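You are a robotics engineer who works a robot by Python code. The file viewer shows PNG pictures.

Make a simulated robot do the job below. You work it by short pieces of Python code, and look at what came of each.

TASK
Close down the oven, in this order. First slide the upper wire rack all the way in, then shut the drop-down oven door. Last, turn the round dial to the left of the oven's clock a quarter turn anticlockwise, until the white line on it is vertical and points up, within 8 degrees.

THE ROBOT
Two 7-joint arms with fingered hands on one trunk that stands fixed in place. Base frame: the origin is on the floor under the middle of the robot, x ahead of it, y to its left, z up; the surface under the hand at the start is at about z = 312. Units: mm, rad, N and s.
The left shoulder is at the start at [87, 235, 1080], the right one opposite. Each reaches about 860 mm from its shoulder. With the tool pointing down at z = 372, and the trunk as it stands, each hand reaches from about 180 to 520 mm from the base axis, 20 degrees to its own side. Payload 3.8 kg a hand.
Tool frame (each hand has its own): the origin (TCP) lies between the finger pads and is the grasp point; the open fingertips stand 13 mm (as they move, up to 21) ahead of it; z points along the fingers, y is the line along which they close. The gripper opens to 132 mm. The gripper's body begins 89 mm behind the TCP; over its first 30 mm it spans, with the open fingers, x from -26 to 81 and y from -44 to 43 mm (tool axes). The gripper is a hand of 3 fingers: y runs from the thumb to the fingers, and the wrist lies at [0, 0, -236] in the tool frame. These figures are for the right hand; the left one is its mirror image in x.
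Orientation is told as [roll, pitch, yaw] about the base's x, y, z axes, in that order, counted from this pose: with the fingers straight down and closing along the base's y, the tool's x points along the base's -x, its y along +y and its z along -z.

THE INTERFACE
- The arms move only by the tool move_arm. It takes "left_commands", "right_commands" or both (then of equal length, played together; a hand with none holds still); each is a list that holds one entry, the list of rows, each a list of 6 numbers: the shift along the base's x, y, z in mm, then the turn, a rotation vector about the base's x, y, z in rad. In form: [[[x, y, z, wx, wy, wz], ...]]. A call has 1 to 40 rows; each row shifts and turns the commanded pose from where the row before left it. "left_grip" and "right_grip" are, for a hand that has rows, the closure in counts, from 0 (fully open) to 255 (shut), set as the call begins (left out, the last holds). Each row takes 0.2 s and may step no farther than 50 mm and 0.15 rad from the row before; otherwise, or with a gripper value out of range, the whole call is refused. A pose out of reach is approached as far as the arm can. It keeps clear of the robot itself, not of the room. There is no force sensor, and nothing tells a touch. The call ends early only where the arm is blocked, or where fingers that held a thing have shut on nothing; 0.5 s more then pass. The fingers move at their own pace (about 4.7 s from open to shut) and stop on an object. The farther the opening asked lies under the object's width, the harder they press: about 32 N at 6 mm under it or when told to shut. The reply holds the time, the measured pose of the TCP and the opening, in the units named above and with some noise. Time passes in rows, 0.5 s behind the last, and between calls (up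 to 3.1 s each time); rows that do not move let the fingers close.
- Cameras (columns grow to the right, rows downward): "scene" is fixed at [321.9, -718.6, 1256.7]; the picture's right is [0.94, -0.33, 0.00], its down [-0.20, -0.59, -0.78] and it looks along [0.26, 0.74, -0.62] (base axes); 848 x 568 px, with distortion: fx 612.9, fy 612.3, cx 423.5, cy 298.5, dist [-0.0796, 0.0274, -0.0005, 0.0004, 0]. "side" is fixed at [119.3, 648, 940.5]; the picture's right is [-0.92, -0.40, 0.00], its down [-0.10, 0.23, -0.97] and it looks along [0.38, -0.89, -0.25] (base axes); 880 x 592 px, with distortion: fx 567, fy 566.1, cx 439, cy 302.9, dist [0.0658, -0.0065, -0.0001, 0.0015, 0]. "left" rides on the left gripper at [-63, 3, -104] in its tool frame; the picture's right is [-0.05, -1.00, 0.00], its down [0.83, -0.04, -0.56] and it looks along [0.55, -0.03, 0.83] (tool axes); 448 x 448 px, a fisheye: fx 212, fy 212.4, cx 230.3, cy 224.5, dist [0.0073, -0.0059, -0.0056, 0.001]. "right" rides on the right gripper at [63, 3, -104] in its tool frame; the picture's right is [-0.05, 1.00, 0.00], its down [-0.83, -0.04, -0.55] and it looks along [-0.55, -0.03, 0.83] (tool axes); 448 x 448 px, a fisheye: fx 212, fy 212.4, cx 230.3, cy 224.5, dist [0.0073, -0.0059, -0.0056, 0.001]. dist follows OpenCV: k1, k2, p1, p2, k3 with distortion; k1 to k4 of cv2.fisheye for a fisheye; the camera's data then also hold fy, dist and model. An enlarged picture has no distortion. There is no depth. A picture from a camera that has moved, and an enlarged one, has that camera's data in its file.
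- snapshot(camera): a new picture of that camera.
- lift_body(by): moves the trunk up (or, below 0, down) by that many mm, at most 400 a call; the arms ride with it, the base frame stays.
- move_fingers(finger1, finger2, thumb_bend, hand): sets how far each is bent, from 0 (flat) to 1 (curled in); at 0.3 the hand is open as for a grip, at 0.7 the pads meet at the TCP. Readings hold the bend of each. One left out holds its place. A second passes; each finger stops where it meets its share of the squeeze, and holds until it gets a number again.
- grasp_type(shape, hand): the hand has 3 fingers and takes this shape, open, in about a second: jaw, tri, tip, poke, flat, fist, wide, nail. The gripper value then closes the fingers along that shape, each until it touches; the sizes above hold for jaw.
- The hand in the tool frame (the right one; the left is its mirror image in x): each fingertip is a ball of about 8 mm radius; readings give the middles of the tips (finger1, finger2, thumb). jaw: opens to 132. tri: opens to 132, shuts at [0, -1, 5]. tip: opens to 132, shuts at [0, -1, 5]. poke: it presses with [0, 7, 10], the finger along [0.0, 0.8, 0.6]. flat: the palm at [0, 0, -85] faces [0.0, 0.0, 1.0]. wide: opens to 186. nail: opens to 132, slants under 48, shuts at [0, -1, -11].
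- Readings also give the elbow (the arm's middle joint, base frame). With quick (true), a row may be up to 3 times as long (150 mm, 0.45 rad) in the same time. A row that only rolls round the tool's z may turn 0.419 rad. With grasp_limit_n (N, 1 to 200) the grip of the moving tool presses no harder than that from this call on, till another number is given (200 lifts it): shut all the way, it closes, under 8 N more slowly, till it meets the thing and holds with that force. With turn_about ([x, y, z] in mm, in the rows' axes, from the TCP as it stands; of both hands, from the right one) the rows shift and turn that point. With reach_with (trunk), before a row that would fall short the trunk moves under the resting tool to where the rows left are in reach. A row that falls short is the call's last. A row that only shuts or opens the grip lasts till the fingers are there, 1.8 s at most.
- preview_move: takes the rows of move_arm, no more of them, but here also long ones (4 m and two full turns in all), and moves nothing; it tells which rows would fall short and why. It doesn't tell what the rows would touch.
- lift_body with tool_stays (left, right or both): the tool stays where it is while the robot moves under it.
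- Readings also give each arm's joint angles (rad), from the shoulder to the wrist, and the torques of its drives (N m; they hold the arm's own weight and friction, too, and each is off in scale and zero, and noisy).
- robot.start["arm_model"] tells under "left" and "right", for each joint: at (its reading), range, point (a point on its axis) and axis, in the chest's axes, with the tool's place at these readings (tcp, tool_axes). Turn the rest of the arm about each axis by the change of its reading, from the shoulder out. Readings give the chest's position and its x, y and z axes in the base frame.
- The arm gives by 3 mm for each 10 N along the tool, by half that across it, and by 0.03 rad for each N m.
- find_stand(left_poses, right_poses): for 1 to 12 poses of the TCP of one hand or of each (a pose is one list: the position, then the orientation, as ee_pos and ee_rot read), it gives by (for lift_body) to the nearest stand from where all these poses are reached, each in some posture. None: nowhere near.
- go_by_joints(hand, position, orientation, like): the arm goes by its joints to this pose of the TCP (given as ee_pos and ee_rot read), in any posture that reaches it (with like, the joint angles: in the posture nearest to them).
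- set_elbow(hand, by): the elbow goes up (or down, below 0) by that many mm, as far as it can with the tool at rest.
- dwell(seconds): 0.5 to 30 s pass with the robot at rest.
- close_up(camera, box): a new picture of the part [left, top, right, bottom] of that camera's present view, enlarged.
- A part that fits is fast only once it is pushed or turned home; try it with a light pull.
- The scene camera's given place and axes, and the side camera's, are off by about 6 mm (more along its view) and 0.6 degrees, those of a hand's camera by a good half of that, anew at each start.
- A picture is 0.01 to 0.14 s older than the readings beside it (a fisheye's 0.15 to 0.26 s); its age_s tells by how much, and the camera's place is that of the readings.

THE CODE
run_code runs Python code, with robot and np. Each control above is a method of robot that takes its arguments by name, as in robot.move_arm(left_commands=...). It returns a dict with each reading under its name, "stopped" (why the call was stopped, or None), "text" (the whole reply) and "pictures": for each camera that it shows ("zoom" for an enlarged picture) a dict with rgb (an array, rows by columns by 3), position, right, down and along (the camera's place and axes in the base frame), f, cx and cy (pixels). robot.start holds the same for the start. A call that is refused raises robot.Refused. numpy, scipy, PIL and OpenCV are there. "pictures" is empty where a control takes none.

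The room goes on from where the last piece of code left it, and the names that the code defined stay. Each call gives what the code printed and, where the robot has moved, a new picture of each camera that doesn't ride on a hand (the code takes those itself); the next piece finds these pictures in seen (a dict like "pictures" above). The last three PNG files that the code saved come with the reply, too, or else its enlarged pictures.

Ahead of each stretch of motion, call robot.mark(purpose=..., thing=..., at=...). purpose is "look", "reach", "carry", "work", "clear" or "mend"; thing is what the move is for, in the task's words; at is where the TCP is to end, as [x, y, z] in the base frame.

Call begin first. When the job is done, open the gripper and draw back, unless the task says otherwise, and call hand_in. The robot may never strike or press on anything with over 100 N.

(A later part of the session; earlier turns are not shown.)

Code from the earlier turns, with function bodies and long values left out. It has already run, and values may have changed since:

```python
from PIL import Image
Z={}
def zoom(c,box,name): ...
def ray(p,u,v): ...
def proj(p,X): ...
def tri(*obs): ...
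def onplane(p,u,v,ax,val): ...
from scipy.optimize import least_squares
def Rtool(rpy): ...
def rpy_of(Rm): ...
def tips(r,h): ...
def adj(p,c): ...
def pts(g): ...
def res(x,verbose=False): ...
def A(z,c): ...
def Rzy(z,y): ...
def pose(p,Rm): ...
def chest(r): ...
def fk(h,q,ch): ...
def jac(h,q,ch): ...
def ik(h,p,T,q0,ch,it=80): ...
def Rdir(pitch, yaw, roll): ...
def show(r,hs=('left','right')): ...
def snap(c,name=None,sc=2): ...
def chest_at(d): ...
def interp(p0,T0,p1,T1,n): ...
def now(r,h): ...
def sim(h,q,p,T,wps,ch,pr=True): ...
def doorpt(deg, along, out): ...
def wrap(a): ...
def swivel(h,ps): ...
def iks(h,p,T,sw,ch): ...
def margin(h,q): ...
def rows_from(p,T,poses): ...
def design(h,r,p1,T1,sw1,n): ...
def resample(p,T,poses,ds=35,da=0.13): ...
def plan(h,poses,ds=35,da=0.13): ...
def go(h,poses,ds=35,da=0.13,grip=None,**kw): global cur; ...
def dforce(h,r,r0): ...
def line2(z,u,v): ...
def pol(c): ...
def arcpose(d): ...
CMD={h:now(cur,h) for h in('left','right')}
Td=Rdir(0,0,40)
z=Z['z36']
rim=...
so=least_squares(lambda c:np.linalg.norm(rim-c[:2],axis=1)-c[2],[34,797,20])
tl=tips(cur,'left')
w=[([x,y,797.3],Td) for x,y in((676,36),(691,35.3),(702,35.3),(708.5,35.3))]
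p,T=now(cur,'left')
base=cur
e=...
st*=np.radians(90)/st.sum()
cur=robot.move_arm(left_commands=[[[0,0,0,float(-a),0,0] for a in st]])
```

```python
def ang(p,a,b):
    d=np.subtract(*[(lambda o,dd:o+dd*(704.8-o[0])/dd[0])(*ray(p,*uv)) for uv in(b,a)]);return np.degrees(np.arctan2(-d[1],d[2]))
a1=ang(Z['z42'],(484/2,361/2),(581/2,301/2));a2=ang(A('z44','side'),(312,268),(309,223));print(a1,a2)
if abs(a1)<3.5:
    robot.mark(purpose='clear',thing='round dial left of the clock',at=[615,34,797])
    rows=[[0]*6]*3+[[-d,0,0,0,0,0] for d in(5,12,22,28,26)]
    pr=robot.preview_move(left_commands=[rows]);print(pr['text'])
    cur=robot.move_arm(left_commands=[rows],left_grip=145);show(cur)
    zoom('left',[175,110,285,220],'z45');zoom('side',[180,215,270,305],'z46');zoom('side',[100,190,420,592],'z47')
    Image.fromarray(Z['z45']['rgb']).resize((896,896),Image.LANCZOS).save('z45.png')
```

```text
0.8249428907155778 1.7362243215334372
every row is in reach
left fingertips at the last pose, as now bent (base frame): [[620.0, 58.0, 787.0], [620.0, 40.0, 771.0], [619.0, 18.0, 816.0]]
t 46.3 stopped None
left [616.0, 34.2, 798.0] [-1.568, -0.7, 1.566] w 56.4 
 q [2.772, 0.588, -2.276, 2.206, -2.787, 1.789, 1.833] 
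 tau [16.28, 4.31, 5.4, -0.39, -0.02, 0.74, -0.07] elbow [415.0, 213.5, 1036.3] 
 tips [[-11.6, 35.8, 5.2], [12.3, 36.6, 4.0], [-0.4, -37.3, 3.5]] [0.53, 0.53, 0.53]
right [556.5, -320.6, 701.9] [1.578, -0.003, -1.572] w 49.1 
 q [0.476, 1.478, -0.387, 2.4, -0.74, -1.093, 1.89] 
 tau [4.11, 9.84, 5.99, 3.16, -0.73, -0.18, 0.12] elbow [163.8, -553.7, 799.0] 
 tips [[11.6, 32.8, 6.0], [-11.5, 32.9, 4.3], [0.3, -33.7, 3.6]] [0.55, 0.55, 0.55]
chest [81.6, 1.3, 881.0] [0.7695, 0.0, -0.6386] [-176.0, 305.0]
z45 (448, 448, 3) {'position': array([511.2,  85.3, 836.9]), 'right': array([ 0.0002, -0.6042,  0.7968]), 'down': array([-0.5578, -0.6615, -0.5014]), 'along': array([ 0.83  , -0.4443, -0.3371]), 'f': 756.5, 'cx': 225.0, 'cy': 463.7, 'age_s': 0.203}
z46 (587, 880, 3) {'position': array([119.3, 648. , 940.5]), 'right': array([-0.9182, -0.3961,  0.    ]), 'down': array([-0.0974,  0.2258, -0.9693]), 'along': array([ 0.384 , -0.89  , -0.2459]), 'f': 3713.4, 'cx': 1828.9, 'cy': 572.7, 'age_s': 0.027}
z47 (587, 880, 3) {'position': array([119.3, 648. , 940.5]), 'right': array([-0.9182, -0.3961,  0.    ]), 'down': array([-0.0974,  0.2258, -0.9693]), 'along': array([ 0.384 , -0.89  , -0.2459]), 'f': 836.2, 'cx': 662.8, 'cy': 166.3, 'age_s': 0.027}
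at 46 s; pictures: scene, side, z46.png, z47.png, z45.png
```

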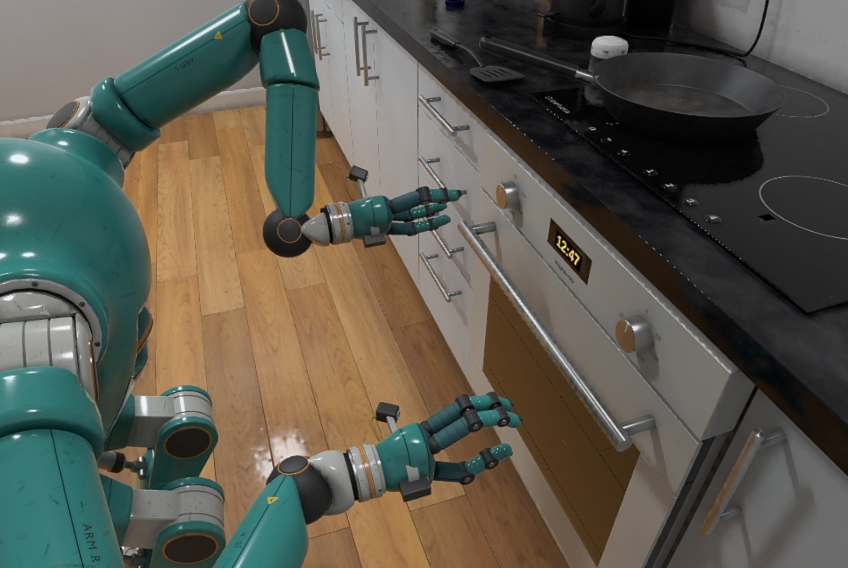

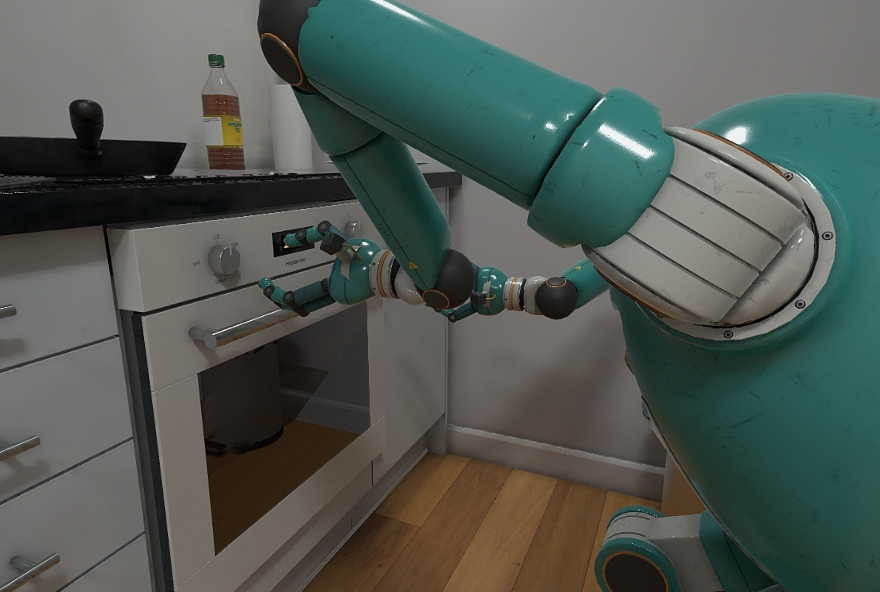

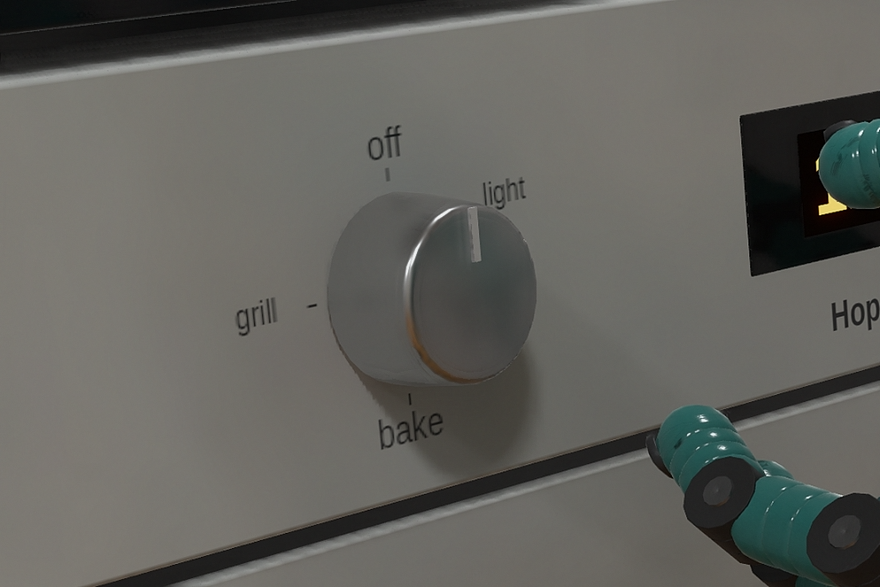

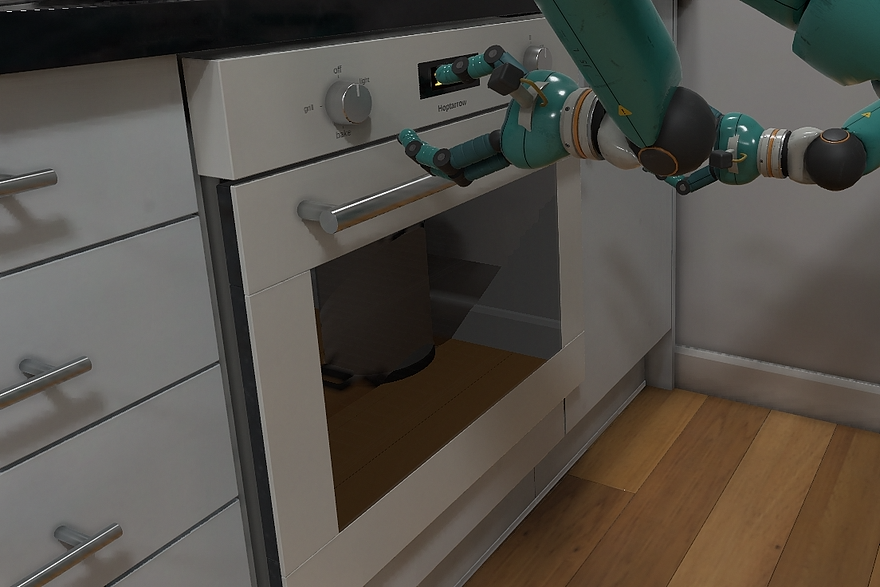

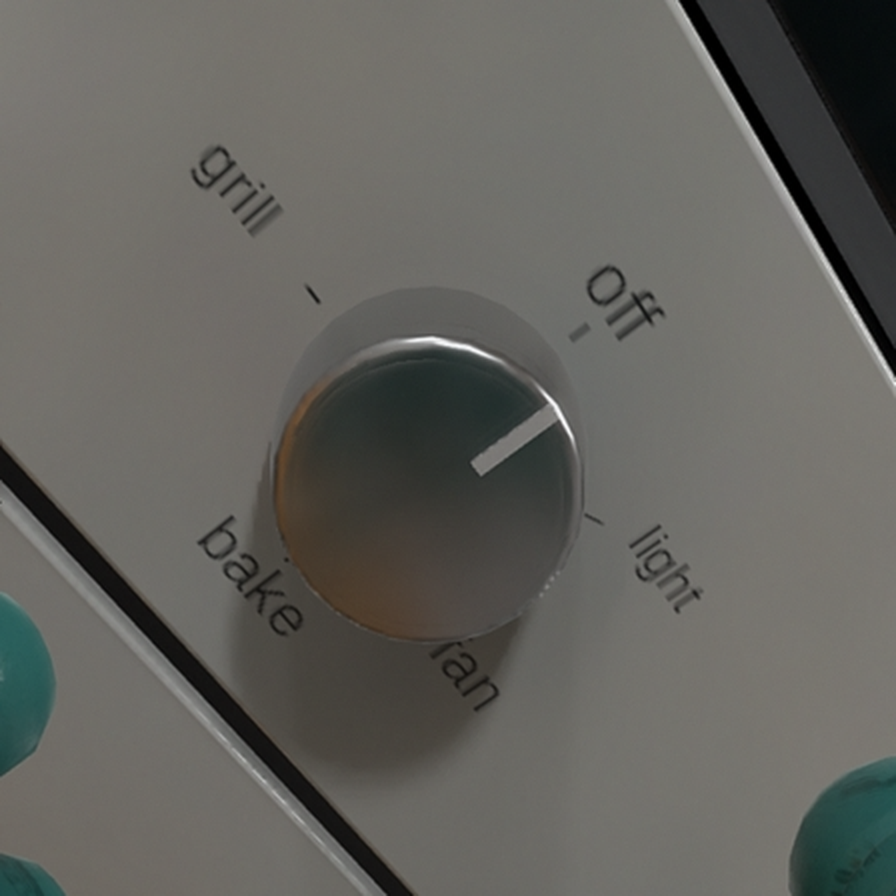

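```python
print('line from vertical',ang(Z['z45'],(476/2,469/2),(555/2,411/2)),ang(A('z46','side'),(477,261),(473,207)))
zoom('scene',[650,340,790,460],'z48');zoom('scene',[530,200,680,370],'z49');snap('right','r12');
```

```text
line from vertical 0.6613630609210305 1.1648463089393786
z48 (572, 848, 3) {'position': array([ 321.9, -718.6, 1256.7]), 'right': array([ 0.9449, -0.3274,  0.    ]), 'down': array([-0.2037, -0.5878, -0.783 ]), 'along': array([ 0.2563,  0.7398, -0.6221]), 'f': 2807.5, 'cx': -965.6, 'cy': -192.7, 'age_s': 0.041}
z49 (572, 848, 3) {'position': array([ 321.9, -718.6, 1256.7]), 'right': array([ 0.9449, -0.3274,  0.    ]), 'down': array([-0.2037, -0.5878, -0.783 ]), 'along': array([ 0.2563,  0.7398, -0.6221]), 'f': 2029.5, 'cx': -183.7, 'cy': 331.1, 'age_s': 0.041}
at 46 s; pictures: z48.png, z49.png, r12.png
```

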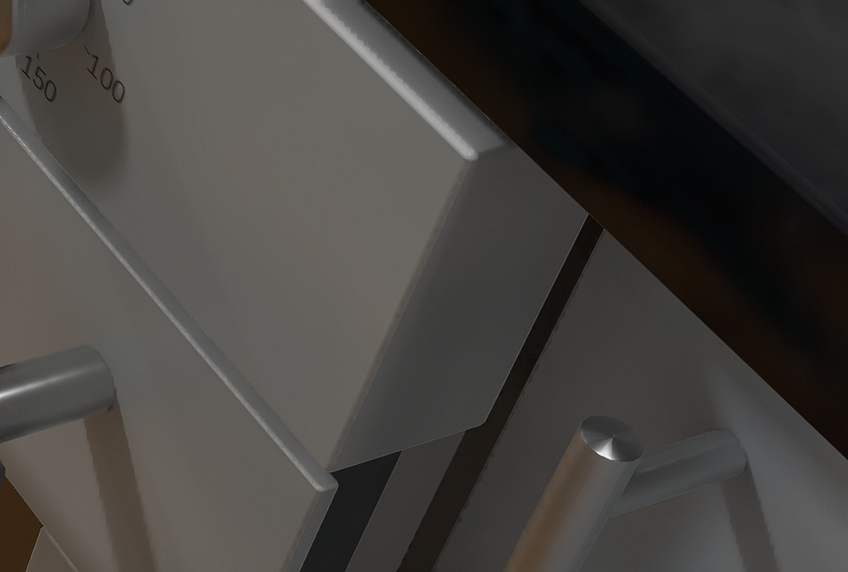

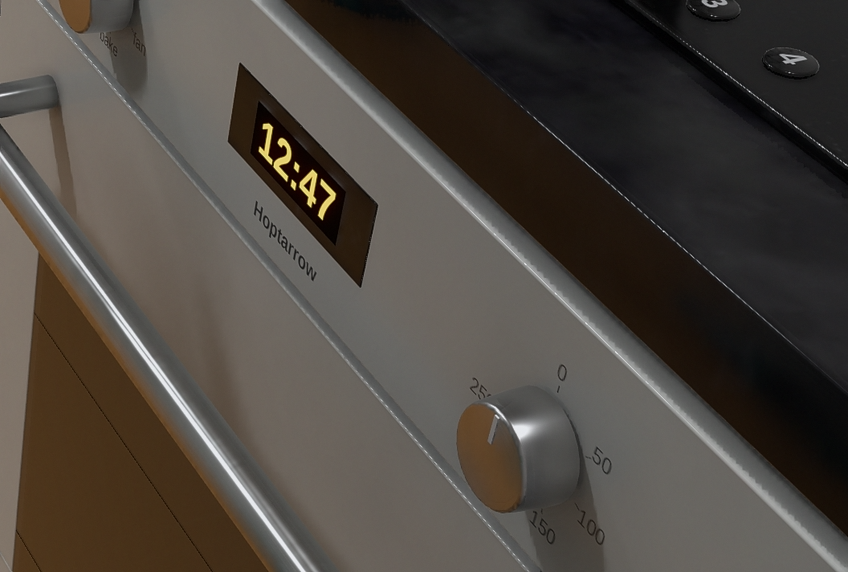

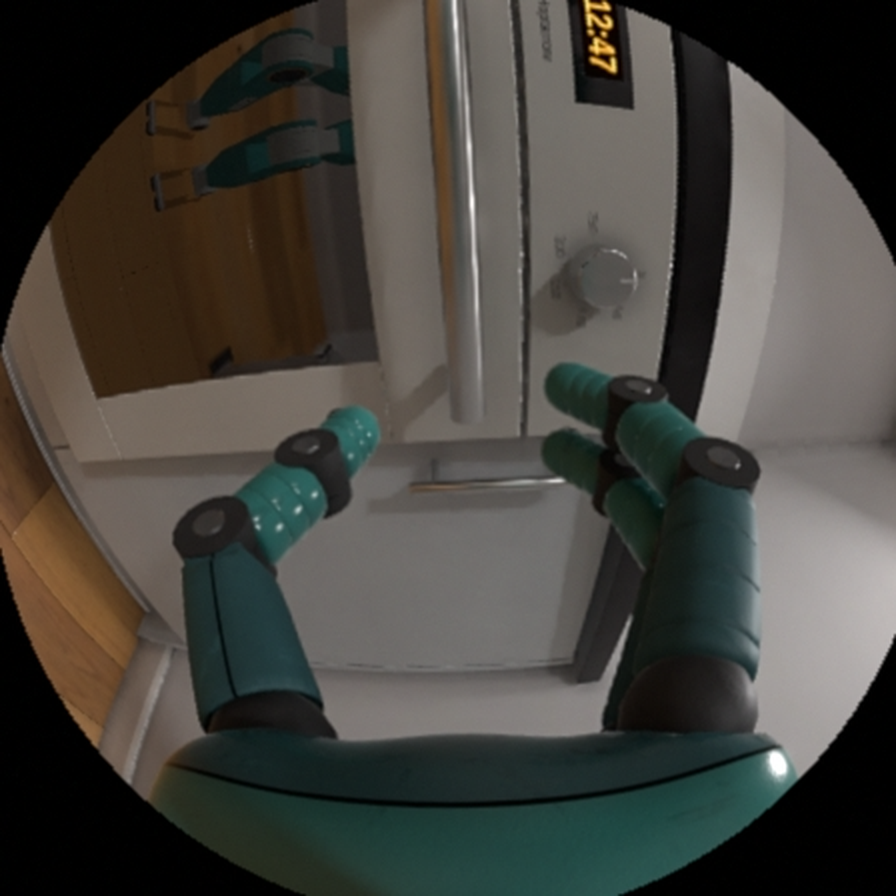

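Request:
hand_in()

```text
Handed in.
```

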